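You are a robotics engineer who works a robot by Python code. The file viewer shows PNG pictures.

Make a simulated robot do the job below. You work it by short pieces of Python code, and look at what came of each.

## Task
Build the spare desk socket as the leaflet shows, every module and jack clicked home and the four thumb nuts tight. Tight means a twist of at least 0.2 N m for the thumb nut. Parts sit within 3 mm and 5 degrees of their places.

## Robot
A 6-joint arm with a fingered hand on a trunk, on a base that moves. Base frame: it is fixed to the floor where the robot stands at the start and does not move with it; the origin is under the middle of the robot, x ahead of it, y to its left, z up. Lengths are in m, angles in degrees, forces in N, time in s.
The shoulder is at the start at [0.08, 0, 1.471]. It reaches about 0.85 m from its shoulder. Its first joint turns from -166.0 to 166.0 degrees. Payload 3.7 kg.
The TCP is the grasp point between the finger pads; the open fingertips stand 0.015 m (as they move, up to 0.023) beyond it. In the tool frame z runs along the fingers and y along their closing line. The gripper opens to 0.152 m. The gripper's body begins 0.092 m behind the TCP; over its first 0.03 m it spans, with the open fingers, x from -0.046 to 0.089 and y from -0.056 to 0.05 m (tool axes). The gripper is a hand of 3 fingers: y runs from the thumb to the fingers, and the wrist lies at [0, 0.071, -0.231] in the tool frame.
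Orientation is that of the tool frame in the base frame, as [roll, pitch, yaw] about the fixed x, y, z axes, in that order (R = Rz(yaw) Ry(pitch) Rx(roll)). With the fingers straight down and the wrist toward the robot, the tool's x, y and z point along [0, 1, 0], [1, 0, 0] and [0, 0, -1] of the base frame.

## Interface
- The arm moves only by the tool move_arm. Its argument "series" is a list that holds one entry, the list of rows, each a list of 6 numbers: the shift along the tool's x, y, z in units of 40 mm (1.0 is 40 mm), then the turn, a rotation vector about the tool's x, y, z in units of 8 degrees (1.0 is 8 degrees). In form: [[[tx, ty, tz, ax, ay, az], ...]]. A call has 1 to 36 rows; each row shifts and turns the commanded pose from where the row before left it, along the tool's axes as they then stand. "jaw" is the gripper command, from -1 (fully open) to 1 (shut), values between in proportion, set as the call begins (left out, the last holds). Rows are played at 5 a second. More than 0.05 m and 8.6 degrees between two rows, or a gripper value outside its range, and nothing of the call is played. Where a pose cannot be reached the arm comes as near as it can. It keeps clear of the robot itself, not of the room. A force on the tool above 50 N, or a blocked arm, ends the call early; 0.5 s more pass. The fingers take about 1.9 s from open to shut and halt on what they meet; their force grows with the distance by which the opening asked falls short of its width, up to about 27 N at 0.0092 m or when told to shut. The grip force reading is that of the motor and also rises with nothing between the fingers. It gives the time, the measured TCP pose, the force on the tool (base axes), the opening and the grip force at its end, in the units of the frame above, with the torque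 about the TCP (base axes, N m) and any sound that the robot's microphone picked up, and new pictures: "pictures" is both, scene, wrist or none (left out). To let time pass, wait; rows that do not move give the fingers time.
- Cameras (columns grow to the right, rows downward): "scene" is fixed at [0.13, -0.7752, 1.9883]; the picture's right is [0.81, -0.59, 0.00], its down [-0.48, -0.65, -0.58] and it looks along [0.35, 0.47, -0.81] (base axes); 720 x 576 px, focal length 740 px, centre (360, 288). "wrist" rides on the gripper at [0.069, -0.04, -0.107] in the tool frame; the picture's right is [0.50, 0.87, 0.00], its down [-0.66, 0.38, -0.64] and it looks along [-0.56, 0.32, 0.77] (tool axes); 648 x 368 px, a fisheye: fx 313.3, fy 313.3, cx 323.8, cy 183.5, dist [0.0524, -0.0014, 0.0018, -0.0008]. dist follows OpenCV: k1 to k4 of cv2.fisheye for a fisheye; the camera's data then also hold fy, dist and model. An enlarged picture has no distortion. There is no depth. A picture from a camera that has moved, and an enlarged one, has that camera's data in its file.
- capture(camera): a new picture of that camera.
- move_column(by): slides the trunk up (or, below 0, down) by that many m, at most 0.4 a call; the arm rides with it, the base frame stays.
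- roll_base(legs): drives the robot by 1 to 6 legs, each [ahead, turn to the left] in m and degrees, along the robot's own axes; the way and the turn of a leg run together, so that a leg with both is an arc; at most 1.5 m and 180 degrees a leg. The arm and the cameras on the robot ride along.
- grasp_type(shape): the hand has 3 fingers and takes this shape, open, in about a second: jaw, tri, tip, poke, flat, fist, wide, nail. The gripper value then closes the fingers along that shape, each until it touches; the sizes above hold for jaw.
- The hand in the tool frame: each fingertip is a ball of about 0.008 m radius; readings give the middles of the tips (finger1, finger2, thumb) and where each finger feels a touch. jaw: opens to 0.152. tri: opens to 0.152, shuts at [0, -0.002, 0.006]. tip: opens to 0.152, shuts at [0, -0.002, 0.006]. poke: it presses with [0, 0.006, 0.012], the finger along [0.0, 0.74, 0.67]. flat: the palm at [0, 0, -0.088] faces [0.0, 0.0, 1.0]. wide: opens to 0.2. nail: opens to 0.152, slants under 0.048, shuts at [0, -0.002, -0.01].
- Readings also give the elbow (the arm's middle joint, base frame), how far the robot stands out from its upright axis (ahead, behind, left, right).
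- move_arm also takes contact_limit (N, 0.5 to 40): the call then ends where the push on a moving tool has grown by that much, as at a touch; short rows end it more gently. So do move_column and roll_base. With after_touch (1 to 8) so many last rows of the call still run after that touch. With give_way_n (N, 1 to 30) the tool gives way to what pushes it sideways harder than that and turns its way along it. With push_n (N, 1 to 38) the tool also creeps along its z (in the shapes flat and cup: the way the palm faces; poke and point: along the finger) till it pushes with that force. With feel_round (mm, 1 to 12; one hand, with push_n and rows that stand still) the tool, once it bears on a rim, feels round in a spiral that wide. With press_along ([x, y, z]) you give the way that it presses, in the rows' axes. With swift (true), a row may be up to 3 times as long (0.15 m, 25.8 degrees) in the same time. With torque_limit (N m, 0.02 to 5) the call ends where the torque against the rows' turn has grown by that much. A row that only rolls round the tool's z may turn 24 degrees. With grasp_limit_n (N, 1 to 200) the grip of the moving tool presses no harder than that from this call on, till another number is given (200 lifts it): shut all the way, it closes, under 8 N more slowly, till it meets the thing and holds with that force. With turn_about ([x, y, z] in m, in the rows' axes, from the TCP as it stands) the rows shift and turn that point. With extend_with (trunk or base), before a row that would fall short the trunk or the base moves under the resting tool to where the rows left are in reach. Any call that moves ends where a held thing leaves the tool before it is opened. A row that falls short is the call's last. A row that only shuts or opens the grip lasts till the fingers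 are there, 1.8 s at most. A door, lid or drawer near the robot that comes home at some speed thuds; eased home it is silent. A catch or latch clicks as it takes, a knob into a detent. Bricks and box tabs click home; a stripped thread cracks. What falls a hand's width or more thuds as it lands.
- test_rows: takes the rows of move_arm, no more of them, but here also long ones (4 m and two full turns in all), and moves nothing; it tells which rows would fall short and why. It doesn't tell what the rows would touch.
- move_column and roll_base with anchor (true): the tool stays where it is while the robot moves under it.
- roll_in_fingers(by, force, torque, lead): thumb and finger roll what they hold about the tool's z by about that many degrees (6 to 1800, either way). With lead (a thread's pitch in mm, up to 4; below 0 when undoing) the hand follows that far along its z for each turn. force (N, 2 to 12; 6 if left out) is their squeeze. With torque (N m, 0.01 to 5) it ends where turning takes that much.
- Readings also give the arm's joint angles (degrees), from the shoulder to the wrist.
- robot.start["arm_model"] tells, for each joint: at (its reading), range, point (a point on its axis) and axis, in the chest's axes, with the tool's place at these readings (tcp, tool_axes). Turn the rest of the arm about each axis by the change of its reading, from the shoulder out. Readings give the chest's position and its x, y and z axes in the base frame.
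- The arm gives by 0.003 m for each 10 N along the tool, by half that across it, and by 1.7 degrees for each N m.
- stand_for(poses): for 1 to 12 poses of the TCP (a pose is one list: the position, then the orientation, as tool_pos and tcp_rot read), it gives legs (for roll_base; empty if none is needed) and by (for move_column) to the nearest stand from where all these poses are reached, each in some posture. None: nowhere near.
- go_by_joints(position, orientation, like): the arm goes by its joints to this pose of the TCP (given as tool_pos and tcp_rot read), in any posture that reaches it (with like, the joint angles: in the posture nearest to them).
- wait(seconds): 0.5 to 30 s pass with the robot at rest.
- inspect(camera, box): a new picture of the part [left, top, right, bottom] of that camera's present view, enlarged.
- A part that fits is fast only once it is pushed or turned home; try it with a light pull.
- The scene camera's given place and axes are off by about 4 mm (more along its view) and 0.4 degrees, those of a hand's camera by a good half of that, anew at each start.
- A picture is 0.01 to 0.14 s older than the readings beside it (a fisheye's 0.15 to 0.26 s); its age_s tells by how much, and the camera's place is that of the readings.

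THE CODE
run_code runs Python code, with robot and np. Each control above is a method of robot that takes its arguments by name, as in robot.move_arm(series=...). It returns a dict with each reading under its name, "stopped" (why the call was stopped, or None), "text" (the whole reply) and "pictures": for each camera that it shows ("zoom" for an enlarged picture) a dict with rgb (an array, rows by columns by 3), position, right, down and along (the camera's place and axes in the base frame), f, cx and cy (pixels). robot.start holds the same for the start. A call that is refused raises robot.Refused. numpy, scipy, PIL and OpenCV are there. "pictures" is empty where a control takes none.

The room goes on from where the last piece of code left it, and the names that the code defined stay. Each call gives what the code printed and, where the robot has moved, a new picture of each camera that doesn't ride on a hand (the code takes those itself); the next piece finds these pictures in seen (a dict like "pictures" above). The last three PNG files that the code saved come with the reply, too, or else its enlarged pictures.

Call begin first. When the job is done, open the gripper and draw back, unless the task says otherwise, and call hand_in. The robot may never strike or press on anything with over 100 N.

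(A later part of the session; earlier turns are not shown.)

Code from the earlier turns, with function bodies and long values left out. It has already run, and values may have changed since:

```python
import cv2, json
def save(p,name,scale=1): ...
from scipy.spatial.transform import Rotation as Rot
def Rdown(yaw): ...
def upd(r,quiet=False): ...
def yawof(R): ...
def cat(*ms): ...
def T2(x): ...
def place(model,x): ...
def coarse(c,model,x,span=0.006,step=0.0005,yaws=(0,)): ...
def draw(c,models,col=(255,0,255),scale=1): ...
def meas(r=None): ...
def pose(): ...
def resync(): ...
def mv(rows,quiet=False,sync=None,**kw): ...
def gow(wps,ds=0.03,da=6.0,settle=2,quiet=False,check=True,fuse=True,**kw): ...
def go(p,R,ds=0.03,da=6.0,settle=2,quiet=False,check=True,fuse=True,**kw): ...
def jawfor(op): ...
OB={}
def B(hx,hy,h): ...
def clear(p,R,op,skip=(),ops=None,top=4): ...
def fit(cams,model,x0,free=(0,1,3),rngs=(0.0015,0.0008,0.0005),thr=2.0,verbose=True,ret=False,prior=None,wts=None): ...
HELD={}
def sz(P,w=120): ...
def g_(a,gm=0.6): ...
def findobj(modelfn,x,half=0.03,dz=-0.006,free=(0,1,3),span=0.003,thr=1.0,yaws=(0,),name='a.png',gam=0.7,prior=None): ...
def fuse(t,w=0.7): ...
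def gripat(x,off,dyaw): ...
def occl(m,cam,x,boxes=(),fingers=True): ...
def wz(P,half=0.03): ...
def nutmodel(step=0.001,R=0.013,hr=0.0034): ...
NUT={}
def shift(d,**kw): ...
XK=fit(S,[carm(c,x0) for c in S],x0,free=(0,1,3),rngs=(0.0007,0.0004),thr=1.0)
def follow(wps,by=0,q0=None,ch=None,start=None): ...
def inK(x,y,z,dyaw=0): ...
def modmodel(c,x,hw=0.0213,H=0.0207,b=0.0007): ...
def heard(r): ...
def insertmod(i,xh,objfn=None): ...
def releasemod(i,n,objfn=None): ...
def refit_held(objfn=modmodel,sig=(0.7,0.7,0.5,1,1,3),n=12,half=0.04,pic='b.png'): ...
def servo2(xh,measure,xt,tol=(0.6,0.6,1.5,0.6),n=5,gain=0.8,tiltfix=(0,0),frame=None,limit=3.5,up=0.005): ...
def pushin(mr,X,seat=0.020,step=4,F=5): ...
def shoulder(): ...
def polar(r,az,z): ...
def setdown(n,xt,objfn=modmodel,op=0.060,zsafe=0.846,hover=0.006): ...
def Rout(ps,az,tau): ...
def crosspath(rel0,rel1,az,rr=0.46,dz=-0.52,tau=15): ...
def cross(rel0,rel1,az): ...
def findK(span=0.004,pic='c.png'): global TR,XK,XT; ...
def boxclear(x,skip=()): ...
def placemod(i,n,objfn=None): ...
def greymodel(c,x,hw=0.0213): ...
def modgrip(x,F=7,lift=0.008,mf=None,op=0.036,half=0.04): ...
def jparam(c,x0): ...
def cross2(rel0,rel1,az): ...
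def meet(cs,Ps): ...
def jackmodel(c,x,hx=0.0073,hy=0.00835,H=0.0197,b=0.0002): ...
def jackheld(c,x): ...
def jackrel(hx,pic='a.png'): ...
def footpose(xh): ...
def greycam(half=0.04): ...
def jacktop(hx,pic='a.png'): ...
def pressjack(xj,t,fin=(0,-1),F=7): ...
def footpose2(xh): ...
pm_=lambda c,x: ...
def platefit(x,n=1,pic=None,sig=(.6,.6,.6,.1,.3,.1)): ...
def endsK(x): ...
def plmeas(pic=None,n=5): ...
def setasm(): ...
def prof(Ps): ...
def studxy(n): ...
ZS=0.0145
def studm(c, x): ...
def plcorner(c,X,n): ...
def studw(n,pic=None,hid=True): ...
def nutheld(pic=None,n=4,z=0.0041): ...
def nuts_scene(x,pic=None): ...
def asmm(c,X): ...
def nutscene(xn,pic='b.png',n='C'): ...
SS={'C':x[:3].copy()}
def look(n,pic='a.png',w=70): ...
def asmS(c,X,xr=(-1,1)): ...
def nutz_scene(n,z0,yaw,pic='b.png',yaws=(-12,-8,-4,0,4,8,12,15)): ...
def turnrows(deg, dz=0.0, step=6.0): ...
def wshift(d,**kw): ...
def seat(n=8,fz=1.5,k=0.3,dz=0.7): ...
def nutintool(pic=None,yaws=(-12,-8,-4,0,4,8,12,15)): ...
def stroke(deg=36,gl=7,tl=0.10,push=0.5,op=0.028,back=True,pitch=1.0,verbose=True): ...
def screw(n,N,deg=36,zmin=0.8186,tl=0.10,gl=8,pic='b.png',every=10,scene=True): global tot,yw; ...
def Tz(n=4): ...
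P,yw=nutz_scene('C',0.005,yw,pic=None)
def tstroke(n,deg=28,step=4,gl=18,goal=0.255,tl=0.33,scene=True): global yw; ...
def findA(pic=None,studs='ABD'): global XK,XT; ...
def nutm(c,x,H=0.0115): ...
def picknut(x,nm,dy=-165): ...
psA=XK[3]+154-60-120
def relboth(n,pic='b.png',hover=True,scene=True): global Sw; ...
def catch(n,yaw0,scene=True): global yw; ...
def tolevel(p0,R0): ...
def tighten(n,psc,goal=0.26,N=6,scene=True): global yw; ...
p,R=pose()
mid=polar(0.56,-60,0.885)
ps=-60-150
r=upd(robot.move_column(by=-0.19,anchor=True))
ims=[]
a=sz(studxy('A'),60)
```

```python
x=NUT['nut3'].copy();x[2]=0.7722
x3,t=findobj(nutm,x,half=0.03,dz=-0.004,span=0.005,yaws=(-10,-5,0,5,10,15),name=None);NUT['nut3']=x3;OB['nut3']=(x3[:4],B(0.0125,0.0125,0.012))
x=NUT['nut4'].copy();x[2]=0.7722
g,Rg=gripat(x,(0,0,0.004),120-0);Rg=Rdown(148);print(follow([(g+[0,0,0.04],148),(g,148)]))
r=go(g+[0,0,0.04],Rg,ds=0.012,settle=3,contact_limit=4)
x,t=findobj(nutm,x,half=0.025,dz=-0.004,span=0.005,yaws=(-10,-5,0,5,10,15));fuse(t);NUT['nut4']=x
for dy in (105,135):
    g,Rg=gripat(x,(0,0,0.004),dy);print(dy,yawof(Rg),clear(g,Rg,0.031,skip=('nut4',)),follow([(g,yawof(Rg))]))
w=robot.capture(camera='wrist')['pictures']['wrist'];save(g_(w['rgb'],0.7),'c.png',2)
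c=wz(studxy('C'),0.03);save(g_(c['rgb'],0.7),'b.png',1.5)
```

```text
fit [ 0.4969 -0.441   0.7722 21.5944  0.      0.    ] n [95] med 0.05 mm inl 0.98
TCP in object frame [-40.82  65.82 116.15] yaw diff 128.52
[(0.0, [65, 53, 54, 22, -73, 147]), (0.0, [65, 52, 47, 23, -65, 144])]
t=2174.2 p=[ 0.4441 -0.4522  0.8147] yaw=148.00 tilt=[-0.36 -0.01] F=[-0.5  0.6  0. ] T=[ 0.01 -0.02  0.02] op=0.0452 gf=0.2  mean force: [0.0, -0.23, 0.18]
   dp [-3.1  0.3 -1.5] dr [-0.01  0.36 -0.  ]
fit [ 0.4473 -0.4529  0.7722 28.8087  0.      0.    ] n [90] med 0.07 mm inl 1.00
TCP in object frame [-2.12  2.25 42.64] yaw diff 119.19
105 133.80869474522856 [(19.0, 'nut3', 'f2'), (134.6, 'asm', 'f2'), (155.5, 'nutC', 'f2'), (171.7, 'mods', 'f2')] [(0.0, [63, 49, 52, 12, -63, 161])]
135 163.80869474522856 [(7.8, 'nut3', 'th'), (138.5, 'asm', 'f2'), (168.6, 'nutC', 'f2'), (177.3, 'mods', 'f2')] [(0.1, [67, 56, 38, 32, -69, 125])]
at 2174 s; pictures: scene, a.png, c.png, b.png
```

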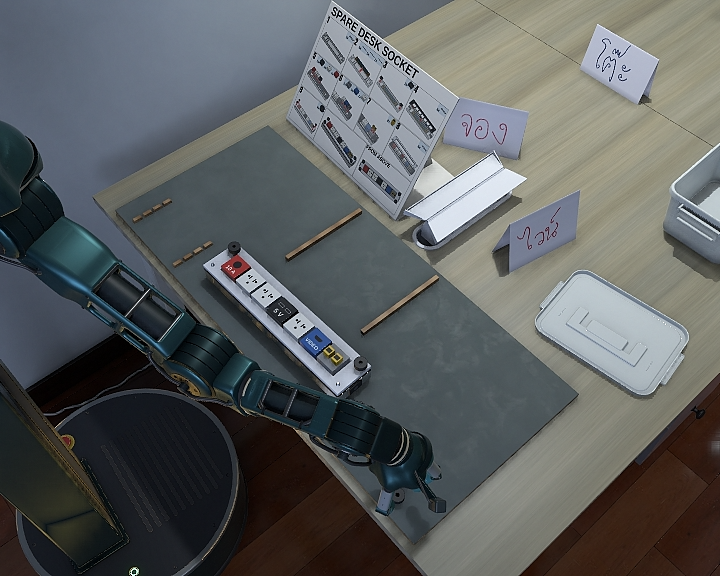

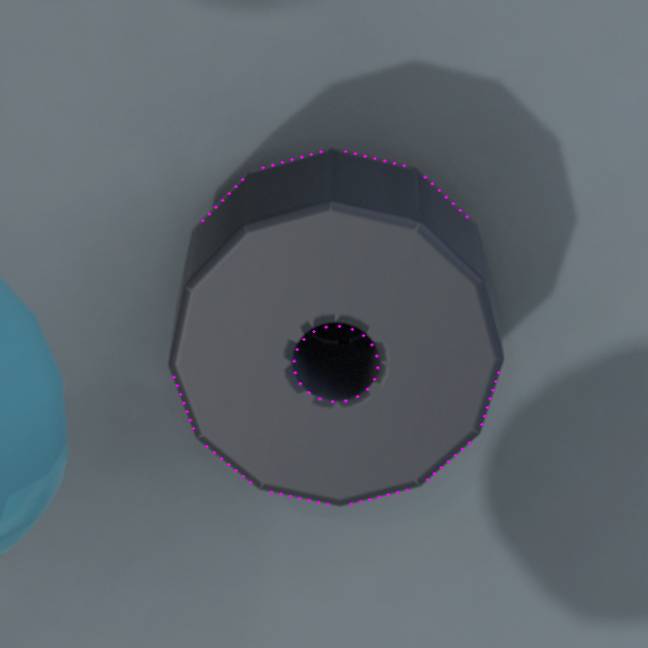

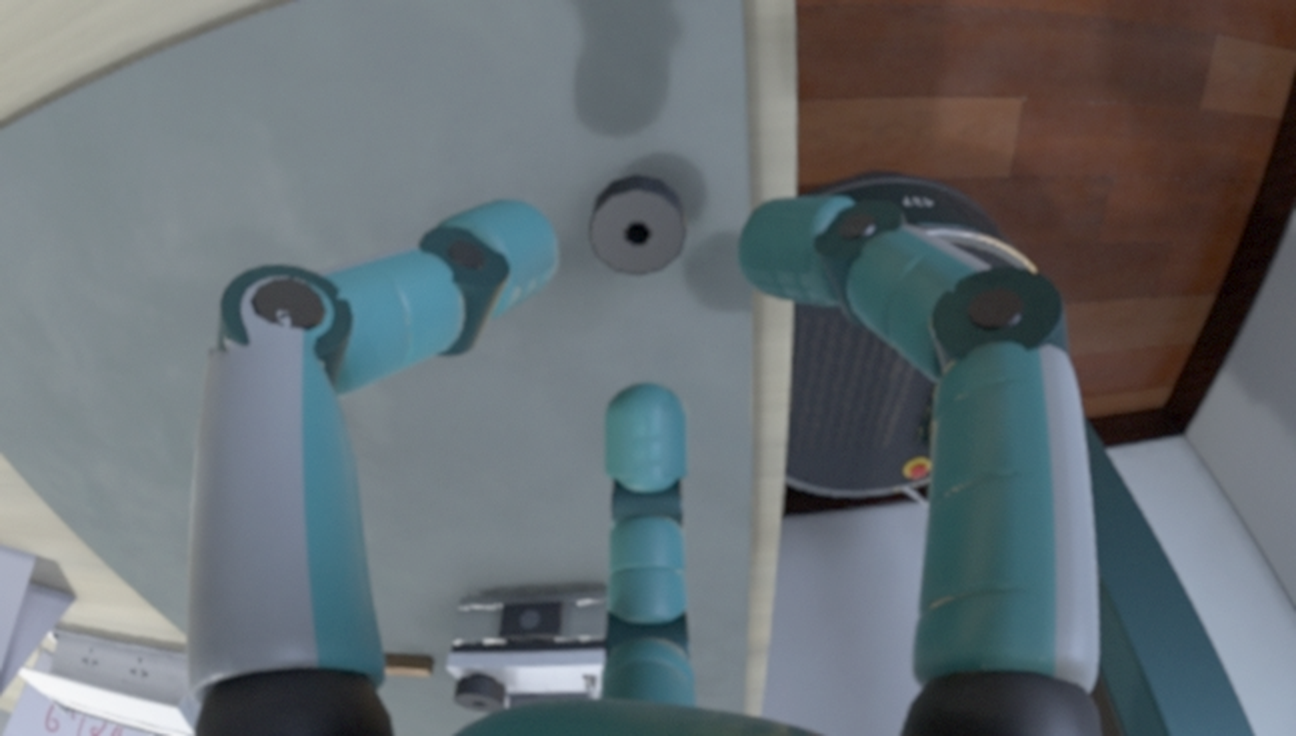

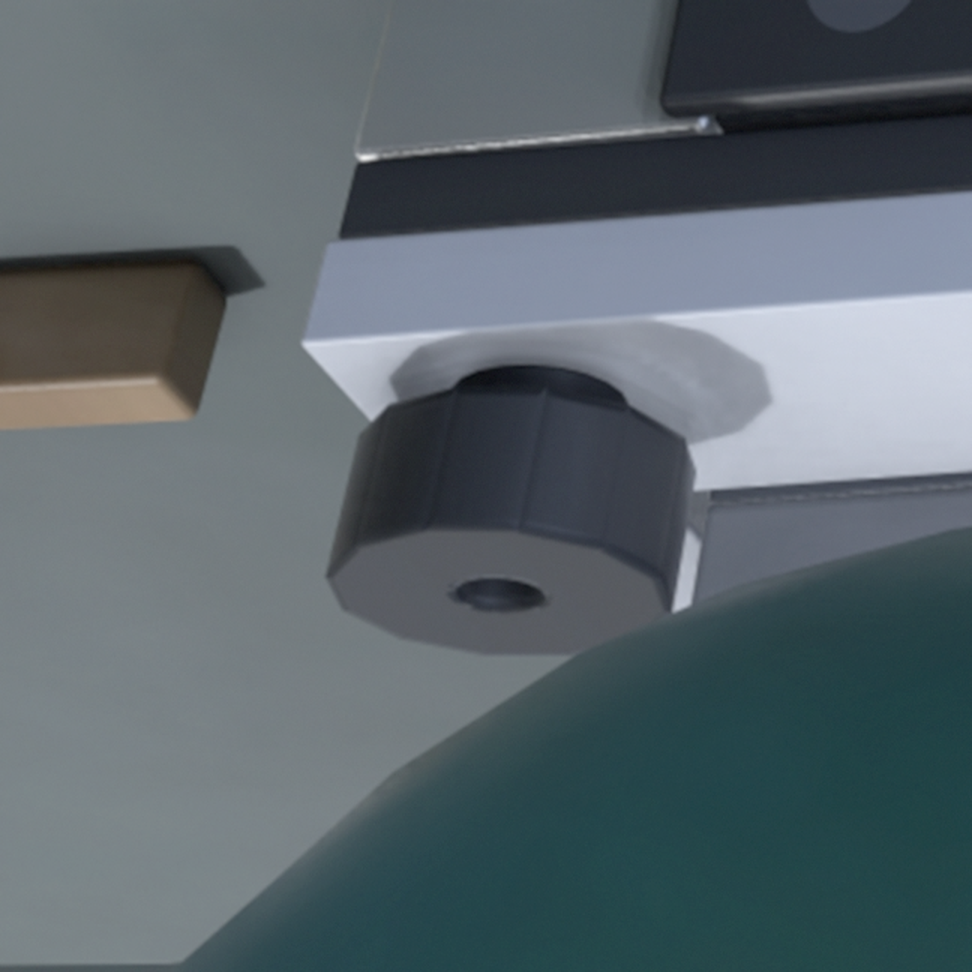

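```python
OB['nut4']=(x[:4],B(0.0125,0.0125,0.012))
xn=picknut(x,'nut4',dy=135)
```

```text
clear [(8.9, 'nut3', 'th'), (138.8, 'asm', 'f2'), (168.6, 'nutC', 'f2')]
fit [ 0.4473 -0.4536  0.7722 29.0358  0.      0.    ] n [97] med 0.06 mm inl 0.98
TCP in object frame [ 0.27  1.3  24.61] yaw diff 134.55
t=2177.3 p=[ 0.4459 -0.4524  0.7781] yaw=164.10 tilt=[-0.  0.] F=[-0.6 -0.3 -0.2] T=[ 0.   -0.02  0.04] op=0.0303 gf=0.1  mean force: [0.63, -0.06, -0.38]
   dp [-0.4 -0.1 -0.3] dr [0.   0.   0.06]
fit [ 0.4468 -0.4533  0.7722 28.5559  0.      0.    ] n [101] med 0.12 mm inl 0.97
TCP in object frame [-0.89  0.78  5.03] yaw diff 135.53
grip err [-0.7  -0.82 -1.17]
t=2178.3 p=[ 0.4466 -0.4524  0.7789] yaw=163.70 tilt=[ 0.1  -0.03] F=[ 0.3  0.1 -0.8] T=[0.   0.01 0.05] op=0.0303 gf=0.1  mean force: [0.13, -0.13, 0.23]
   dp [ 0.7 -0.5  0.5] dr [-0.03 -0.1   0.14]
fit [ 0.4472 -0.4529  0.7722 28.9213  0.      0.    ] n [104] med 0.10 mm inl 0.85
TCP in object frame [0.33 1.16 7.01] yaw diff 134.66
grip err [ 0.52 -0.44  0.81]
mat [0.4471, -0.4506, 0.7747] [-0.79, 0.51, 2.24]
fit [ 0.4473 -0.4539  0.7722 29.0977  0.      0.    ] n [99] med 0.09 mm inl 0.81
TCP in object frame [0.65 2.65 2.12] yaw diff 134.58
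t=2191.1 p=[ 0.4469 -0.4508  0.7745] yaw=163.70 tilt=[ 0.1  -0.03] F=[-0.3  0.7  0.8] T=[0.02 0.01 0.01] op=0.0211 gf=6.1  mean force: [0.0, 0.35, 1.83] | touch: [[0.0117, 0.0066, 0.0063], [-0.0098, 0.008, 0.0059], [0.001, -0.0125, 0.0072]]
   dp [-0.   1.  -0.4] dr [-0.07 -0.07  0.12]
fit [ 0.4459 -0.4516  0.7722 20.5366  0.      0.    ] n [83] med 0.08 mm inl 0.72
TCP in object frame [0.47 0.01 1.97] yaw diff 143.14
t=2193.2 p=[ 0.4464 -0.451   0.7958] yaw=163.70 tilt=[ 0.1  -0.03] F=[-0.1 -0.1  0.6] T=[-0.01 -0.02 -0.02] op=0.0212 gf=6.4  mean force: [0.16, 0.35, -0.24] | touch: [[0.0112, 0.0067, 0.0061], [-0.0101, 0.0063, 0.0066], [0.003, -0.0119, 0.0058]]
   dp [-0.5  0.8  0.9] dr [-0.07 -0.07  0.12]
fit [ 0.4462 -0.452   0.7935 20.7873  0.3013  0.1162] n [79] med 0.05 mm inl 0.84
nut in tool [0.39 0.29 1.96] axis [ 0.15 -0.31]
nut in tool [-0.9   1.17  4.1 ] deeper by -2.77, side 1.24, yaw 21.1 (to flats -7.6)
at 2193 s; pictures: scene, a.png, c.png
```

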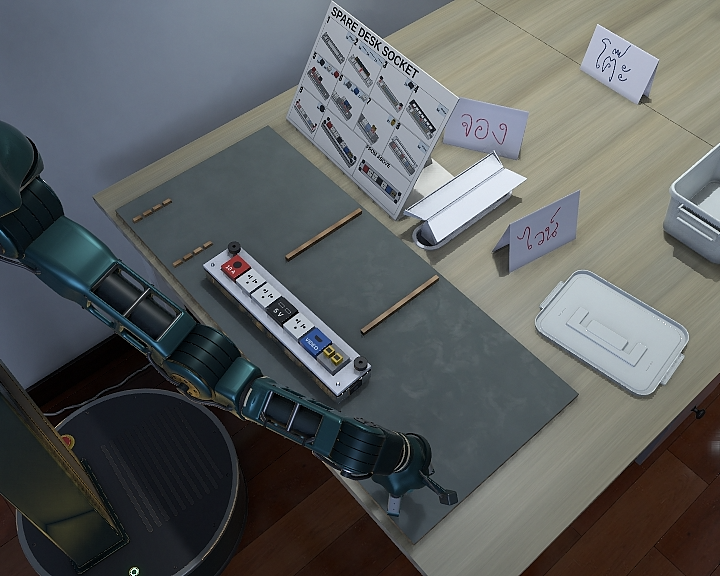

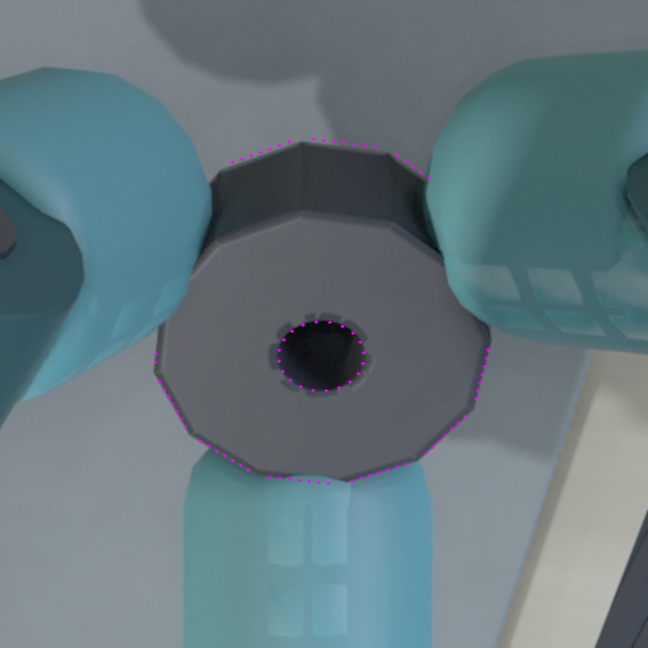

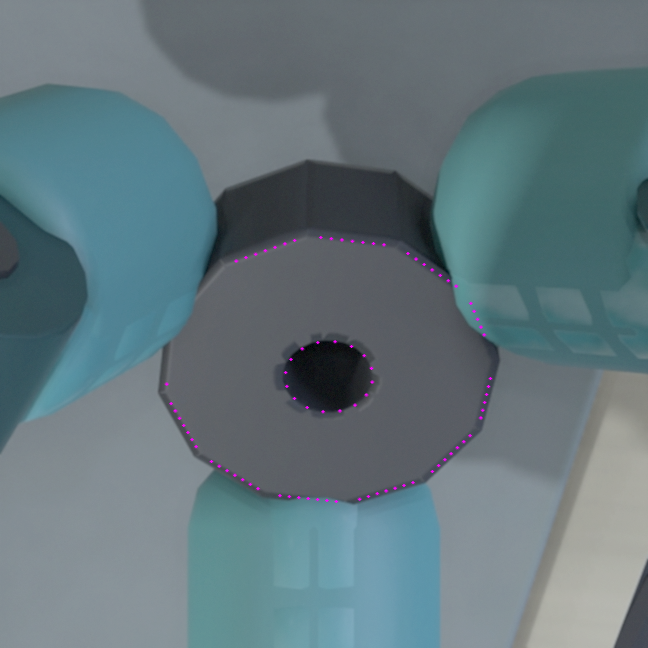

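```python
p,R=pose();ps=yawof(R)-360
mid=polar(0.55,-60,0.885)
r=gow([(np.r_[p[:2],0.86],R),(mid,R)],ds=0.015,settle=1,quiet=True)
findA(None,studs='BD')
OB['nutC']=(inK(0.1855,0.0275,0.0215)[:4],B(0.013,0.013,0.0135));OB['nutA']=(inK(-0.1855,0.0275,0.0215)[:4],B(0.013,0.013,0.0135))
n='D';psD=XK[3]-26-60;Rs=Rdown(psD);S0=studxy(n);pf=np.r_[(S0-Rs@HELD['p'])[:2],0.8188];ph=pf+[0,0,0.031]
print(psD,[(d,clear(pf,Rdown(psD+d),0.033,skip=('asm',))[:2]) for d in (-18,0,16)])
by=0.16
print(follow([(mid,ps)],by,start=(mid,ps)))
print(follow([(np.r_[ph[:2],0.865],psD),(pf,psD),(pf,psD+19),(pf,psD-19)],by,start=(mid,ps)))
r=upd(robot.move_column(by=by,anchor=True));resync();print(shoulder())
r=go(np.r_[ph[:2],0.865],Rs,ds=0.015,da=5,settle=1,quiet=True)
r=go(ph,Rs,ds=0.003,settle=3,contact_limit=3)
e,xn=relboth(n)
```

```text
fit [  0.485   -0.0507   0.8023 -82.9979   0.       0.    ] n [854, 576] med 0.09 mm inl 0.78
plate ends moved [[0.15, -0.08], [0.15, -0.52]]
B stud shift [ 0.33 -0.29  0.  ]
D stud shift [-1.19  1.6   0.  ]
-168.99788614529143 [(-18, [(5.5, 'nutC', 'th'), (5.7, 'mods', 'f2')]), (0, [(4.8, 'nutC', 'th'), (9.6, 'mods', 'th')]), (16, [(1.2, 'mods', 'th'), (6.3, 'nutC', 'th')])]
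[(0.0, [65, 38, 63, 30, -75, 130])]
[(0.0, [53, 23, 86, 35, -89, 122]), (0.0, [53, 22, 77, 36, -81, 116]), (0.0, [54, 26, 70, 40, -91, 99]), (0.0, [51, 19, 82, 28, -72, 135])]
t=2198.9 p=[ 0.4295 -0.3881  0.8843] yaw=163.60 tilt=[ 0.1  -0.03] F=[-0.1  0.3  0.3] T=[-0.01  0.   -0.01] op=0.0212 gf=6.3  touch: [[0.0112, 0.0067, 0.0058], [-0.01, 0.0081, 0.0055], [0.0019, -0.0116, 0.0062]]
[0.1546 0.0892 1.3457]
t=2204.2 p=[ 0.4781 -0.237   0.8507] yaw=-169.10 tilt=[-0.23  0.16] F=[-0.8 -1.1 -0.5] T=[-0.05  0.01  0.  ] op=0.0214 gf=6.0  mean force: [0.13, -0.26, -0.15] | touch: [[0.0108, 0.0069, 0.0059], [-0.0105, 0.0085, 0.0057], [0.0024, -0.012, 0.0067]]
   dp [-2.   0.8  0.9] dr [ 0.16  0.23 -0.1 ]
fit [ 0.4778 -0.2372  0.8483 47.8014 -0.3236  0.1979] n [82] med 0.07 mm inl 0.95
nut in tool [0.02 0.47 2.05] axis [-0.57  0.25]
wrist: plate shift [0.17 0.03 0.  ] stud shift [ 0.72 -0.81  0.  ]
wrist nut-stud [-2.02 -1.14 39.48] per mm higher [0.51 0.35]
scene [ 0.51 -2.29 39.48] height fix -1.17 -> [-2.63 -1.54 38.3 ] [ 0.   -1.86 38.3 ]
at 2204 s; pictures: scene, a.png, b.png
```

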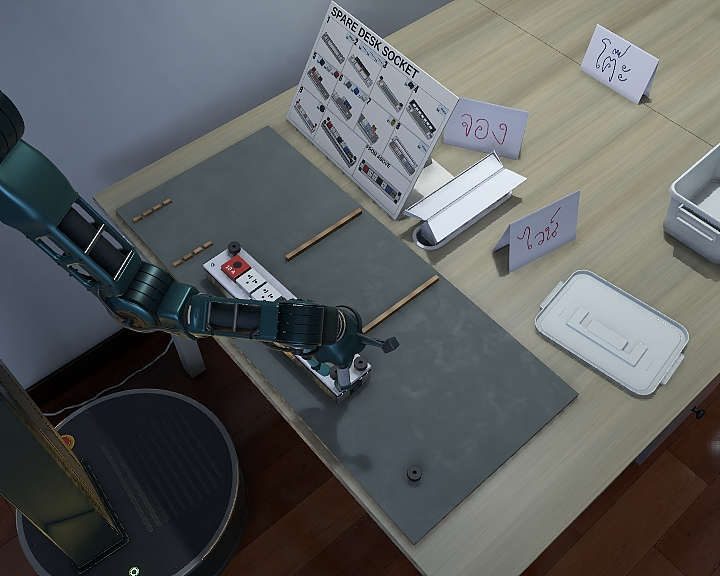

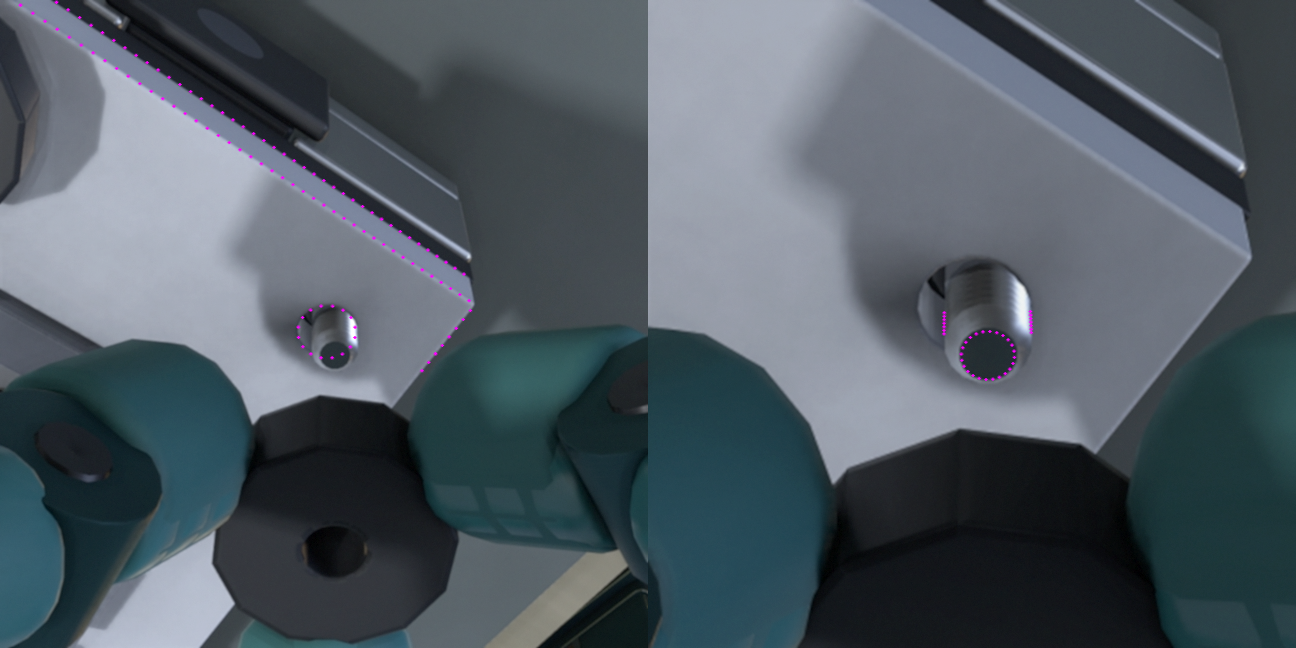

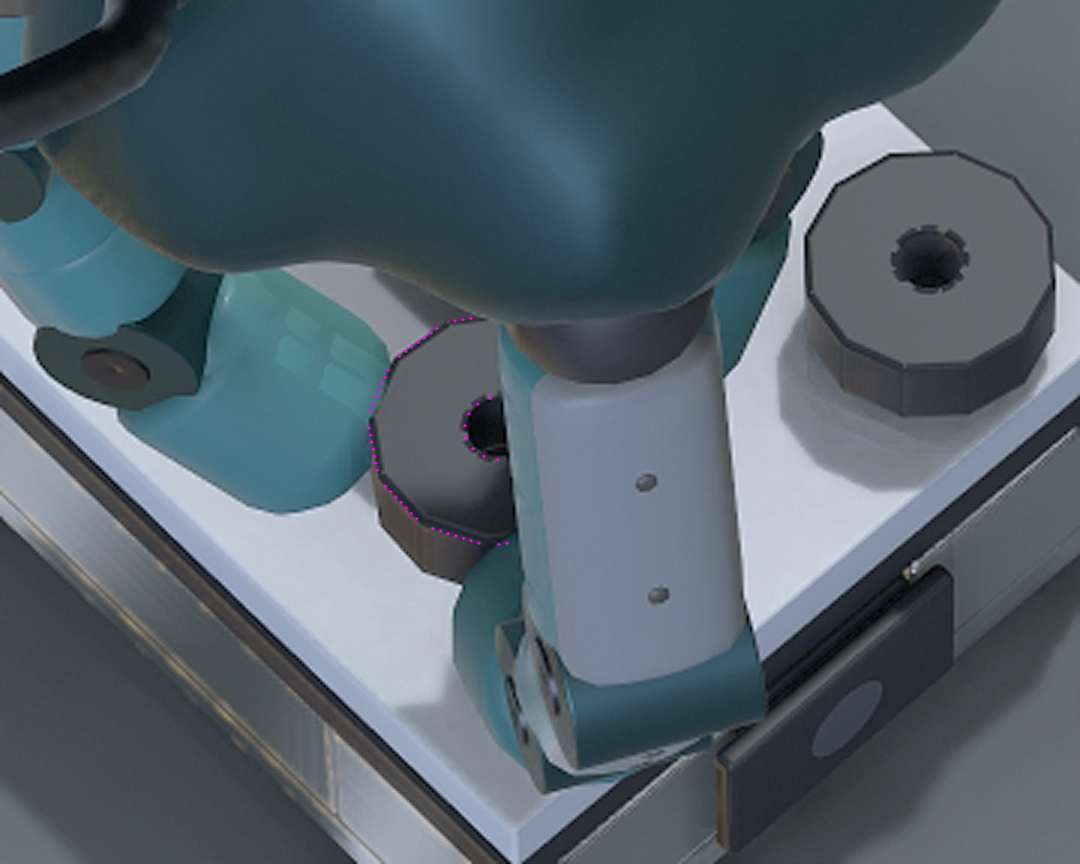

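```python
S_=studxy('D');S_[2]=XK[2]+ZS;SS['D']=S_+T2(XK)[1]@[0.0009,-0.00055,0]
p,R=pose();R2=Rdown(psD+17);RK=T2(XK)[1]
r=go(p+R@HELD['p']-R2@HELD['p']+RK@[0.0013,0.0007,0.003],R2,ds=0.003,da=4,settle=0,fuse=False,quiet=True,contact_limit=3)
r=shift([0,0,-4],ds=0.001,settle=3,contact_limit=3,quiet=False)
e,xn=relboth('D')
```

```text
t=2207.6 p=[ 0.48   -0.2368  0.8493] yaw=-152.00 tilt=[ 0.23 -0.44] F=[ 0.2 -0.6 -0.7] T=[-0.03 -0.03  0.  ] op=0.0210 gf=5.8  mean force: [-0.31, -0.07, -0.04] | touch: [[0.0108, 0.0072, 0.0063], [-0.0093, 0.0077, 0.0062], [0.0019, -0.0116, 0.0062]]
   dp [ 0.3  1.6 -0. ] dr [-0.44 -0.23 -0.  ]
fit [ 0.4789 -0.2378  0.8469 64.7745  0.4283  0.1945] n [83] med 0.05 mm inl 0.88
nut in tool [0.09 0.42 2.08] axis [ 0.64 -0.46]
wrist: plate shift [-0.79 -1.54  0.  ] stud shift [-0.15 -1.03  0.  ]
wrist nut-stud [-0.37  0.11 38.06] per mm higher [0.39 0.48]
scene [-0.19  1.24 38.06] height fix 1.32 -> [ 0.14  0.75 39.38] [ 0.38  0.76 39.38]
at 2208 s; pictures: scene, a.png, b.png
```

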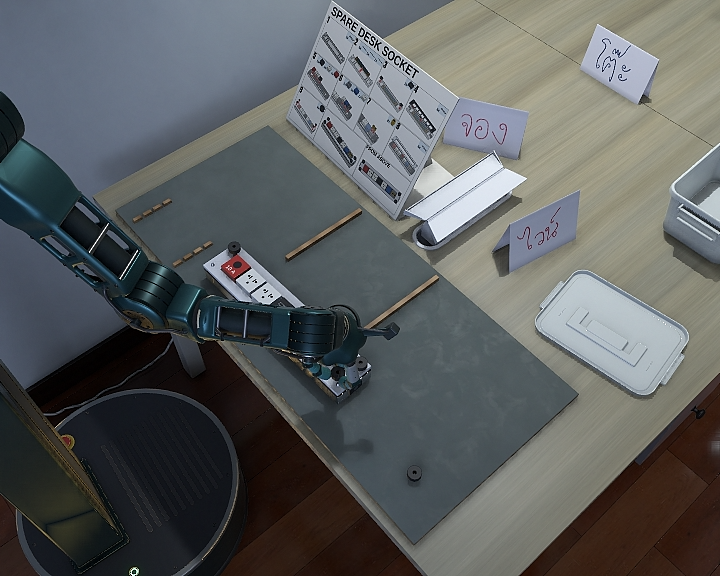

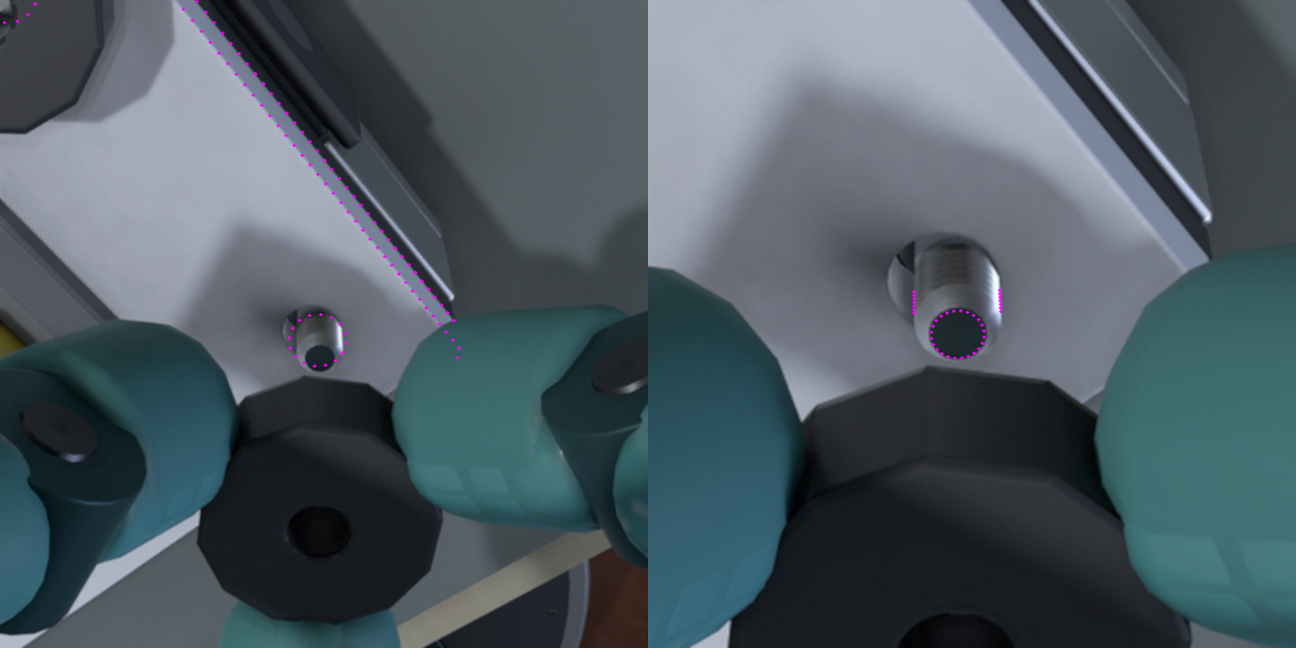

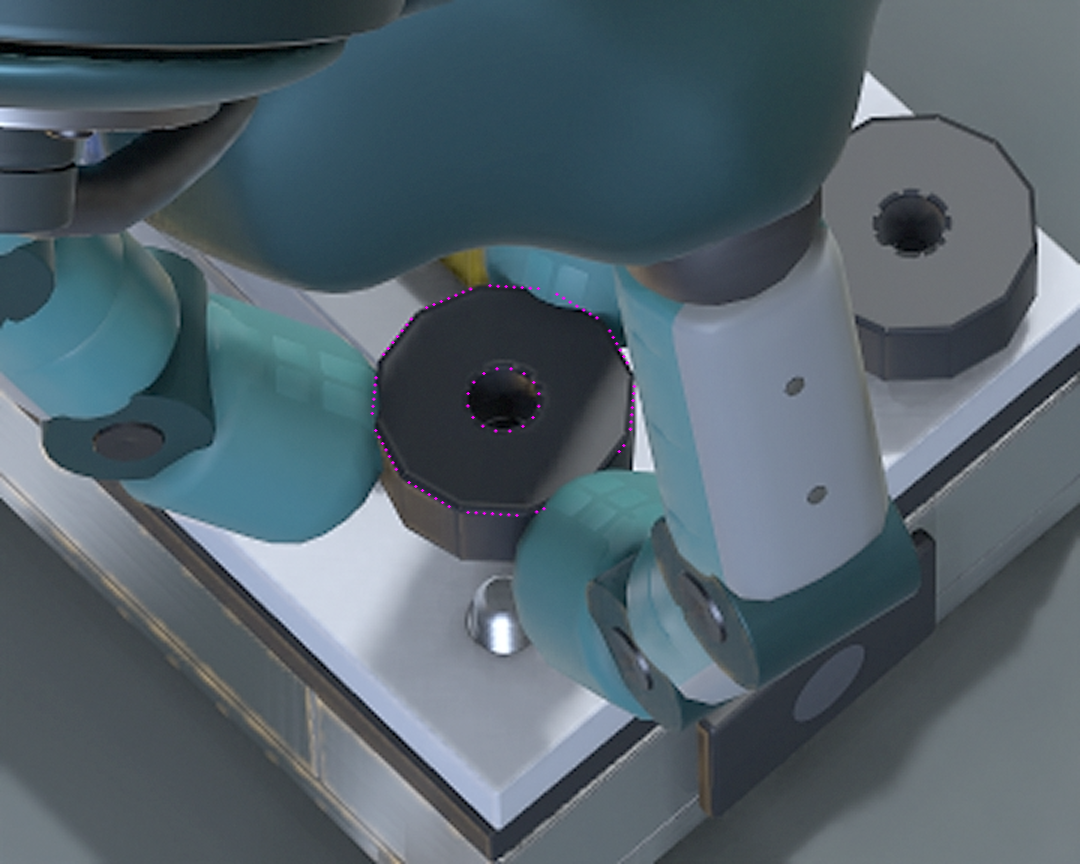

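```python
r=shift([-0.2,-0.6,-22],ds=0.0015,settle=3,contact_limit=3,quiet=False)
e,xn=relboth('D',hover=False,pic=None)
for i in range(2):
    if np.abs(e[:2]).max()<0.7: break
    r=shift([-e[0]*0.7,-e[1]*0.7,-1.0],ds=0.0005,settle=3,contact_limit=3);e,xn=relboth('D',hover=False,pic=None)
F=seat(n=14,fz=1.5)
e,xn=relboth('D',hover=False)
```

```text
t=2211.7 p=[ 0.4796 -0.2376  0.827 ] yaw=-152.10 tilt=[ 0.23 -0.44] F=[-0.4  0.  -1.1] T=[0.04 0.   0.  ] op=0.0215 gf=5.9  mean force: [0.02, -0.02, -0.32] | touch: [[0.0108, 0.0075, 0.0058], [-0.01, 0.0083, 0.0058], [0.0024, -0.0121, 0.0054]]
   dp [ 0.5  0.7 -0.3] dr [-0.44 -0.23 -0.1 ]
fit [ 0.4783 -0.2379  0.8253 65.22   -0.7685  0.7243] n [83] med 0.05 mm inl 0.87
nut in tool [-0.21  0.64  2.13] axis [-0.68 -0.15]
wrist nut-stud [-0.34 -0.51 16.48] per mm higher [0.39 0.48]
scene [ 0.3   1.33 16.48] height fix 2.17 -> [ 0.5   0.53 18.65] [ 1.2   0.55 18.65]
fit [ 0.4777 -0.2379  0.8229 65.1972 -4.6814  0.2366] n [78] med 0.07 mm inl 0.87
nut in tool [-0.47  1.03  2.2 ] axis [-3.48  2.57]
wrist nut-stud [-0.42 -1.09 14.11] per mm higher [0.39 0.48]
scene [-0.75  0.88 14.11] height fix 2.36 -> [ 0.5   0.05 16.47] [ 0.24  0.04 16.47]
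[ 0.   0.  -0.7] [-0.06 -0.07  0.01] False [] [] [0.4797, -0.2377, 0.8262] 0.0221
[ 0.   0.  -0.7] [ 0.13  0.35 -0.15] False [] [] [0.4794, -0.2378, 0.8247] 0.0217
[ 0.   0.  -0.7] [-0.07 -0.28  0.68] False [] [] [0.4795, -0.2362, 0.8234] 0.0221
[ 0.   0.  -0.7] [-2.14  0.27 -0.38] False [] [] [0.4802, -0.2384, 0.8226] 0.0223
[-0.64  0.08 -0.7 ] [ 0.22  0.54 -0.75] False [] [] [0.4792, -0.2373, 0.8211] 0.0218
[ 0.   0.  -0.7] [ 0.01  0.42 -0.85] False [] [] [0.4792, -0.2374, 0.8211] 0.0216
[ 0.   0.  -0.7] [0.32 0.23 2.3 ] False [] [] [0.4792, -0.2374, 0.8206] 0.0216
fit [ 0.4777 -0.2371  0.8187 65.6882 -3.1568  1.3918] n [78] med 0.06 mm inl 0.96
nut in tool [-0.84  0.93  2.19] axis [-2.9   0.88]
wrist nut-stud [-1.26 -1.    9.9 ] per mm higher [0.39 0.48]
scene [-0.45  0.49  9.9 ] height fix 1.75 -> [-0.58 -0.16 11.65] [ 0.28 -0.13 11.65]
at 2233 s; pictures: scene, b.png
```

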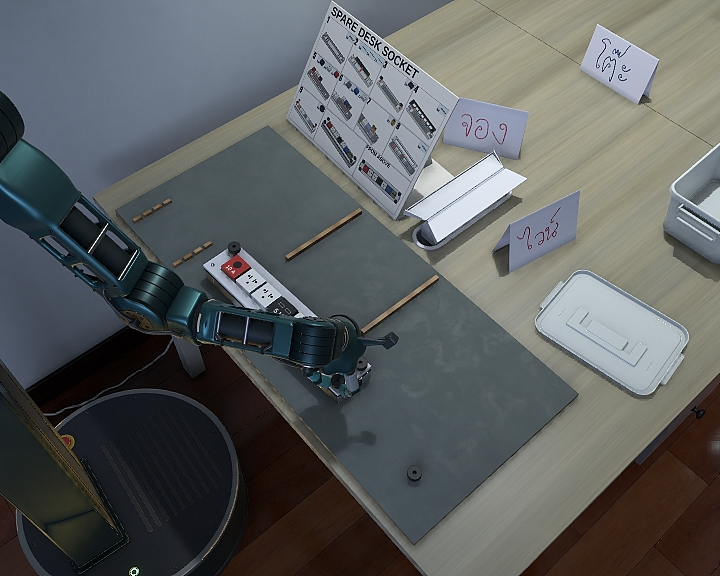

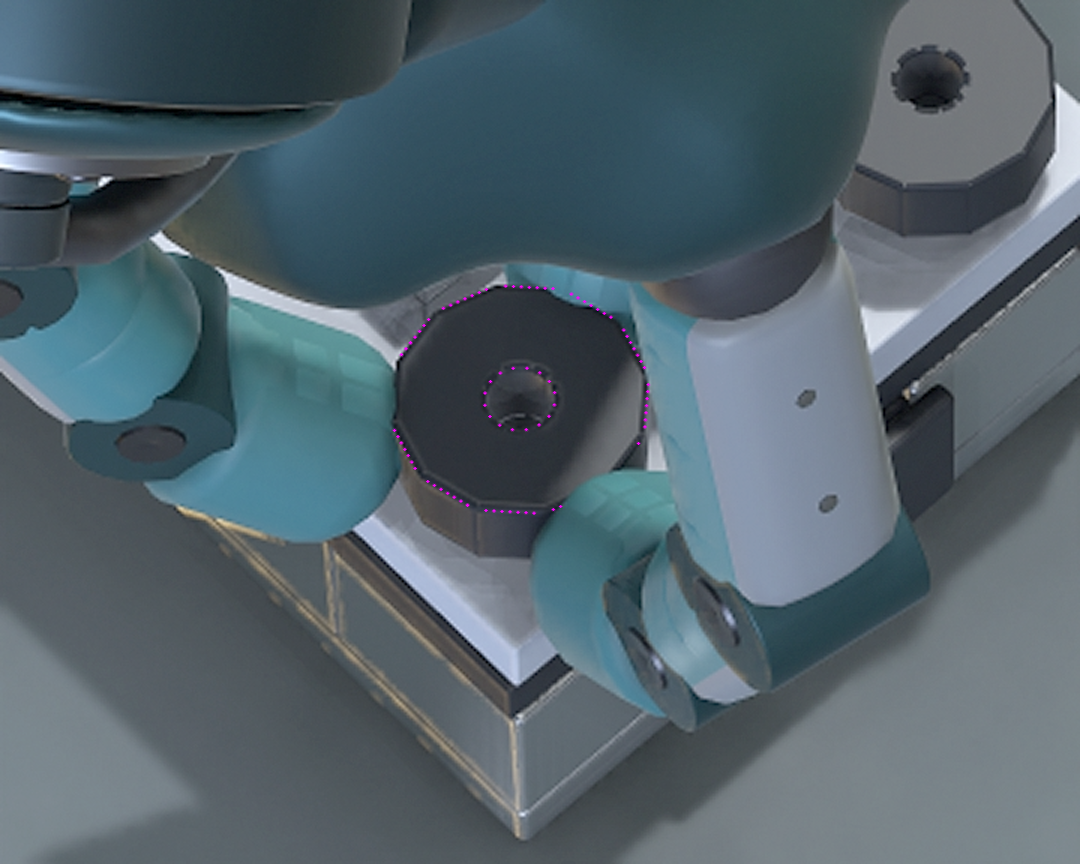

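```python
ok,p0,R0=catch('D',xn[3]);print(ok)
if ok:
    tolevel(p0,R0);tot=36
    res=screw('D',10,zmin=pose()[0][2])
```

```text
t=2235.9 p=[ 0.4797 -0.2375  0.8207] yaw=172.40 tilt=[ 0.17 -0.22] F=[ 0.6 -1.1  1.1] T=[0.   0.   0.03] op=0.0220 gf=5.3  mean force: [0.56, -1.23, 0.33] | touch: [[0.0114, 0.0068, 0.0064], [-0.0101, 0.0074, 0.0063], [0.0026, -0.0123, 0.0053]]
   dp [ 1.7  0.1 -0.6] dr [-0.23 -0.17  0.4 ]
[]
scene: nut top over stud top 11.19, side offset 0.59, yaw 1.1
pull [1.65, -1.02, 0.21] [0.4795, -0.2374, 0.8206] []
pull [2.45, -1.65, -0.75] [0.4794, -0.2374, 0.821] []
pull [1.01, -0.78, -1.74] [0.4796, -0.2376, 0.8212] []
scene: nut top over stud top 11.34, side offset 0.62, yaw 0.5
True
touch 0.8171 [0.4774, -0.2379, 0.8184] [0.02, 0.38, 2.57] None
[0.4792, -0.2371, 0.8183] [0.03, -0.2, 0.4]
nut in tool [ 3.63 -0.66  4.12] deeper by 3.96, side 1.92, yaw 2.3 (to flats -11.0)
2260   72 F0=[ 0.3 -0.7  0.6] F=[ 2.  -2.2 -0.1] Tz=0.03 op=0.0203 gf=8.0 z=0.8185  
2266  108 F0=[-0.2  0.9  0.8] F=[1.6 2.9 0.1] Tz=-0.04 op=0.0142 gf=8.2 z=0.8185  
2273  144 F0=[ 0.2 -0.3  0.2] F=[ 2.1 -1.2 -0.4] Tz=0.05 op=0.0214 gf=8.1 z=0.8185  
2279  180 F0=[0.6 0.5 1.2] F=[1.9 0.  0.4] Tz=0.02 op=0.0140 gf=6.4 z=0.8185  
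2286  216 F0=[0.  0.3 0.2] F=[ 1.5 -0.8  0.4] Tz=0.03 op=0.0175 gf=7.8 z=0.8185  
2292  252 F0=[-0.5  0.9  1.2] F=[-0.7  3.2 -0.2] Tz=0.03 op=0.0172 gf=8.4 z=0.8185  
2299  288 F0=[-0.5  0.9  1.6] F=[2.5 2.1 3.2] Tz=-0.02 op=0.0134 gf=8.2 z=0.8185  
2306  324 F0=[ 0.3 -0.2  0.1] F=[ 0.9 -3.2  0.1] Tz=0.02 op=0.0190 gf=7.7 z=0.8185  
2312  360 F0=[ 0.2 -1.  -0. ] F=[-1.  -2.4  0.1] Tz=0.06 op=0.0219 gf=7.8 z=0.8185  
2318  396 F0=[ 0.3 -0.   0.7] F=[ 4.6 -0.5  0.1] Tz=0.03 op=0.0158 gf=8.1 z=0.8185  
scene: nut top over stud top 9.08, side offset 0.27, yaw 13.6
at 2322 s; pictures: scene, a.png, b.png
```

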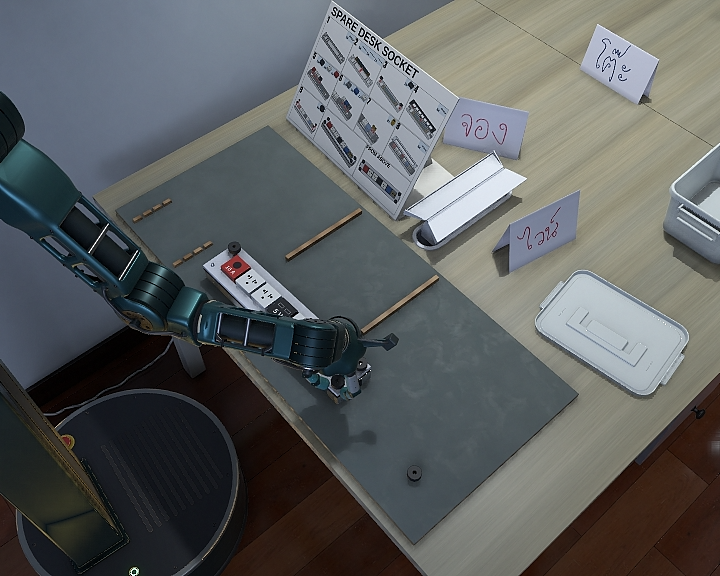

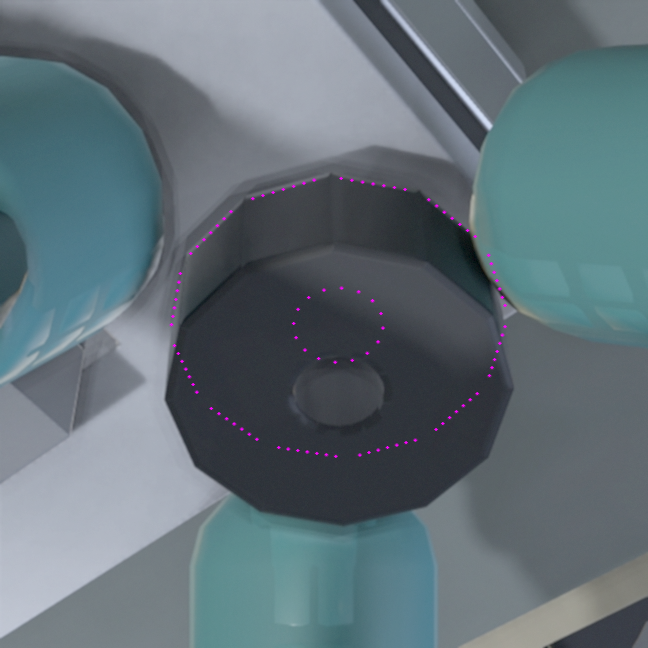

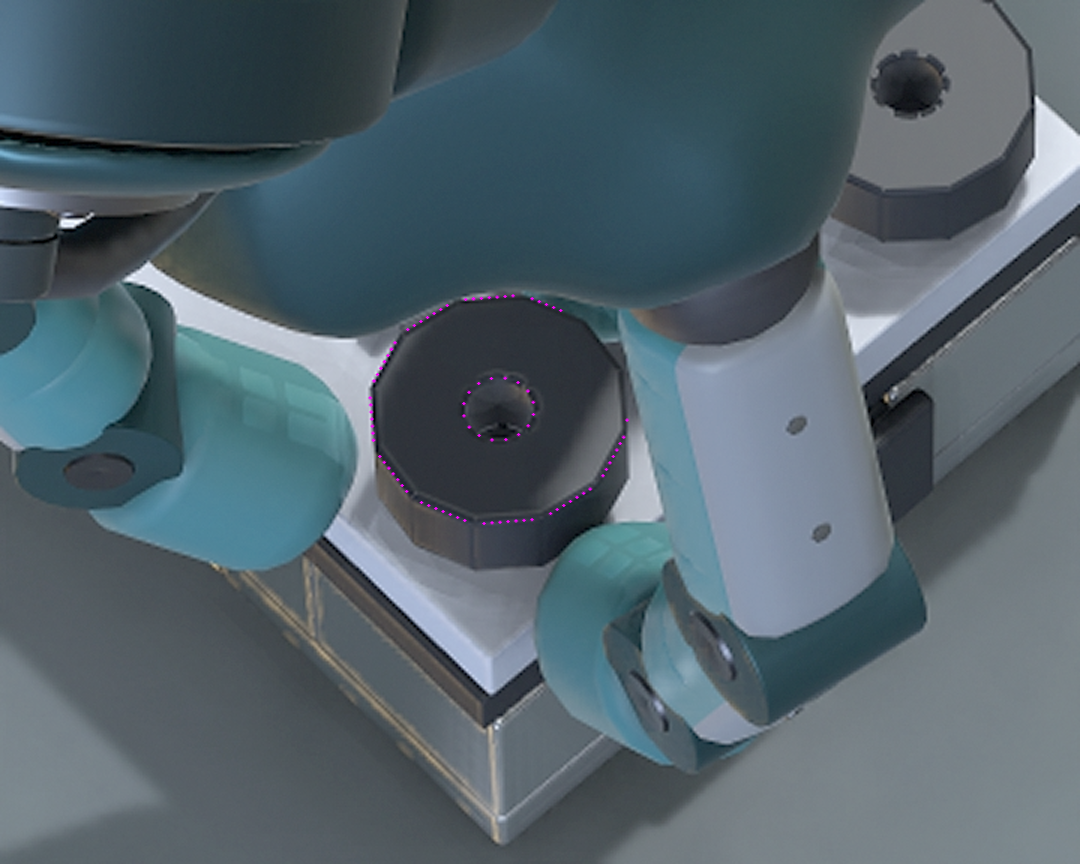

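```python
def nutintool(pic=None,yaws=(-12,-8,-4,0,4,8,12,15),z0=0.0025):
    p,R=meas();c=wz(p+R@[0,0,0.007],0.025);p,R=c['tool']
    x=np.r_[p+R@[0.0003,0.0001,z0],yawof(R)+165,0,0]
    m=occl(nutmodel(0.0007,0.0129,0.0034),c,x);m=(m[0]-[0,0,0.0003],m[1])
    def mm(x):
        m=occl(nutmodel(0.0007,0.0129,0.0034),c,x);b=nutm(c,x,0.0112);k=b[0][:,2]<-0.005
        return cat((m[0]-[0,0,0.0003],m[1]),(b[0][k],b[1][k]))
    x=coarse(c,mm(x),x,0.004,0.0002,yaws=yaws);x=fit([c],mm(x),x,free=(0,1,3),rngs=(0.0006,0.0004),thr=0.7,verbose=False)
    q=R.T@(x[:3]-p)*1000;e=q[:2]-[0.3,0.1];u=np.array([0.866,-0.5])
    print('nut in tool',np.round(q,2),'deeper by %.2f, side %.2f, yaw %.1f (to flats %.1f)'%(e@u/0.72,e@[0.5,0.866],x[3]%30,(x[3]-yawof(R)-165+15)%30-15))
    if pic: save(draw(dict(c,rgb=g_(c['rgb'],0.6)),place(mm(x),x)),pic)
    return x,R@np.r_[e,0]
r=wshift([0,0,2.5],settle=1);r=wshift([0,0,-0.8],settle=4);print(r['tool_pos'])
x,e=nutintool('a.png',z0=0.0015);print(e)
```

```text
[0.4791, -0.2389, 0.8196]
nut in tool [-1.3   1.54  1.49] deeper by -2.93, side 0.45, yaw 13.9 (to flats 0.6)
[-2.0325  0.7288 -0.0098]
at 2325 s; pictures: scene, a.png
```

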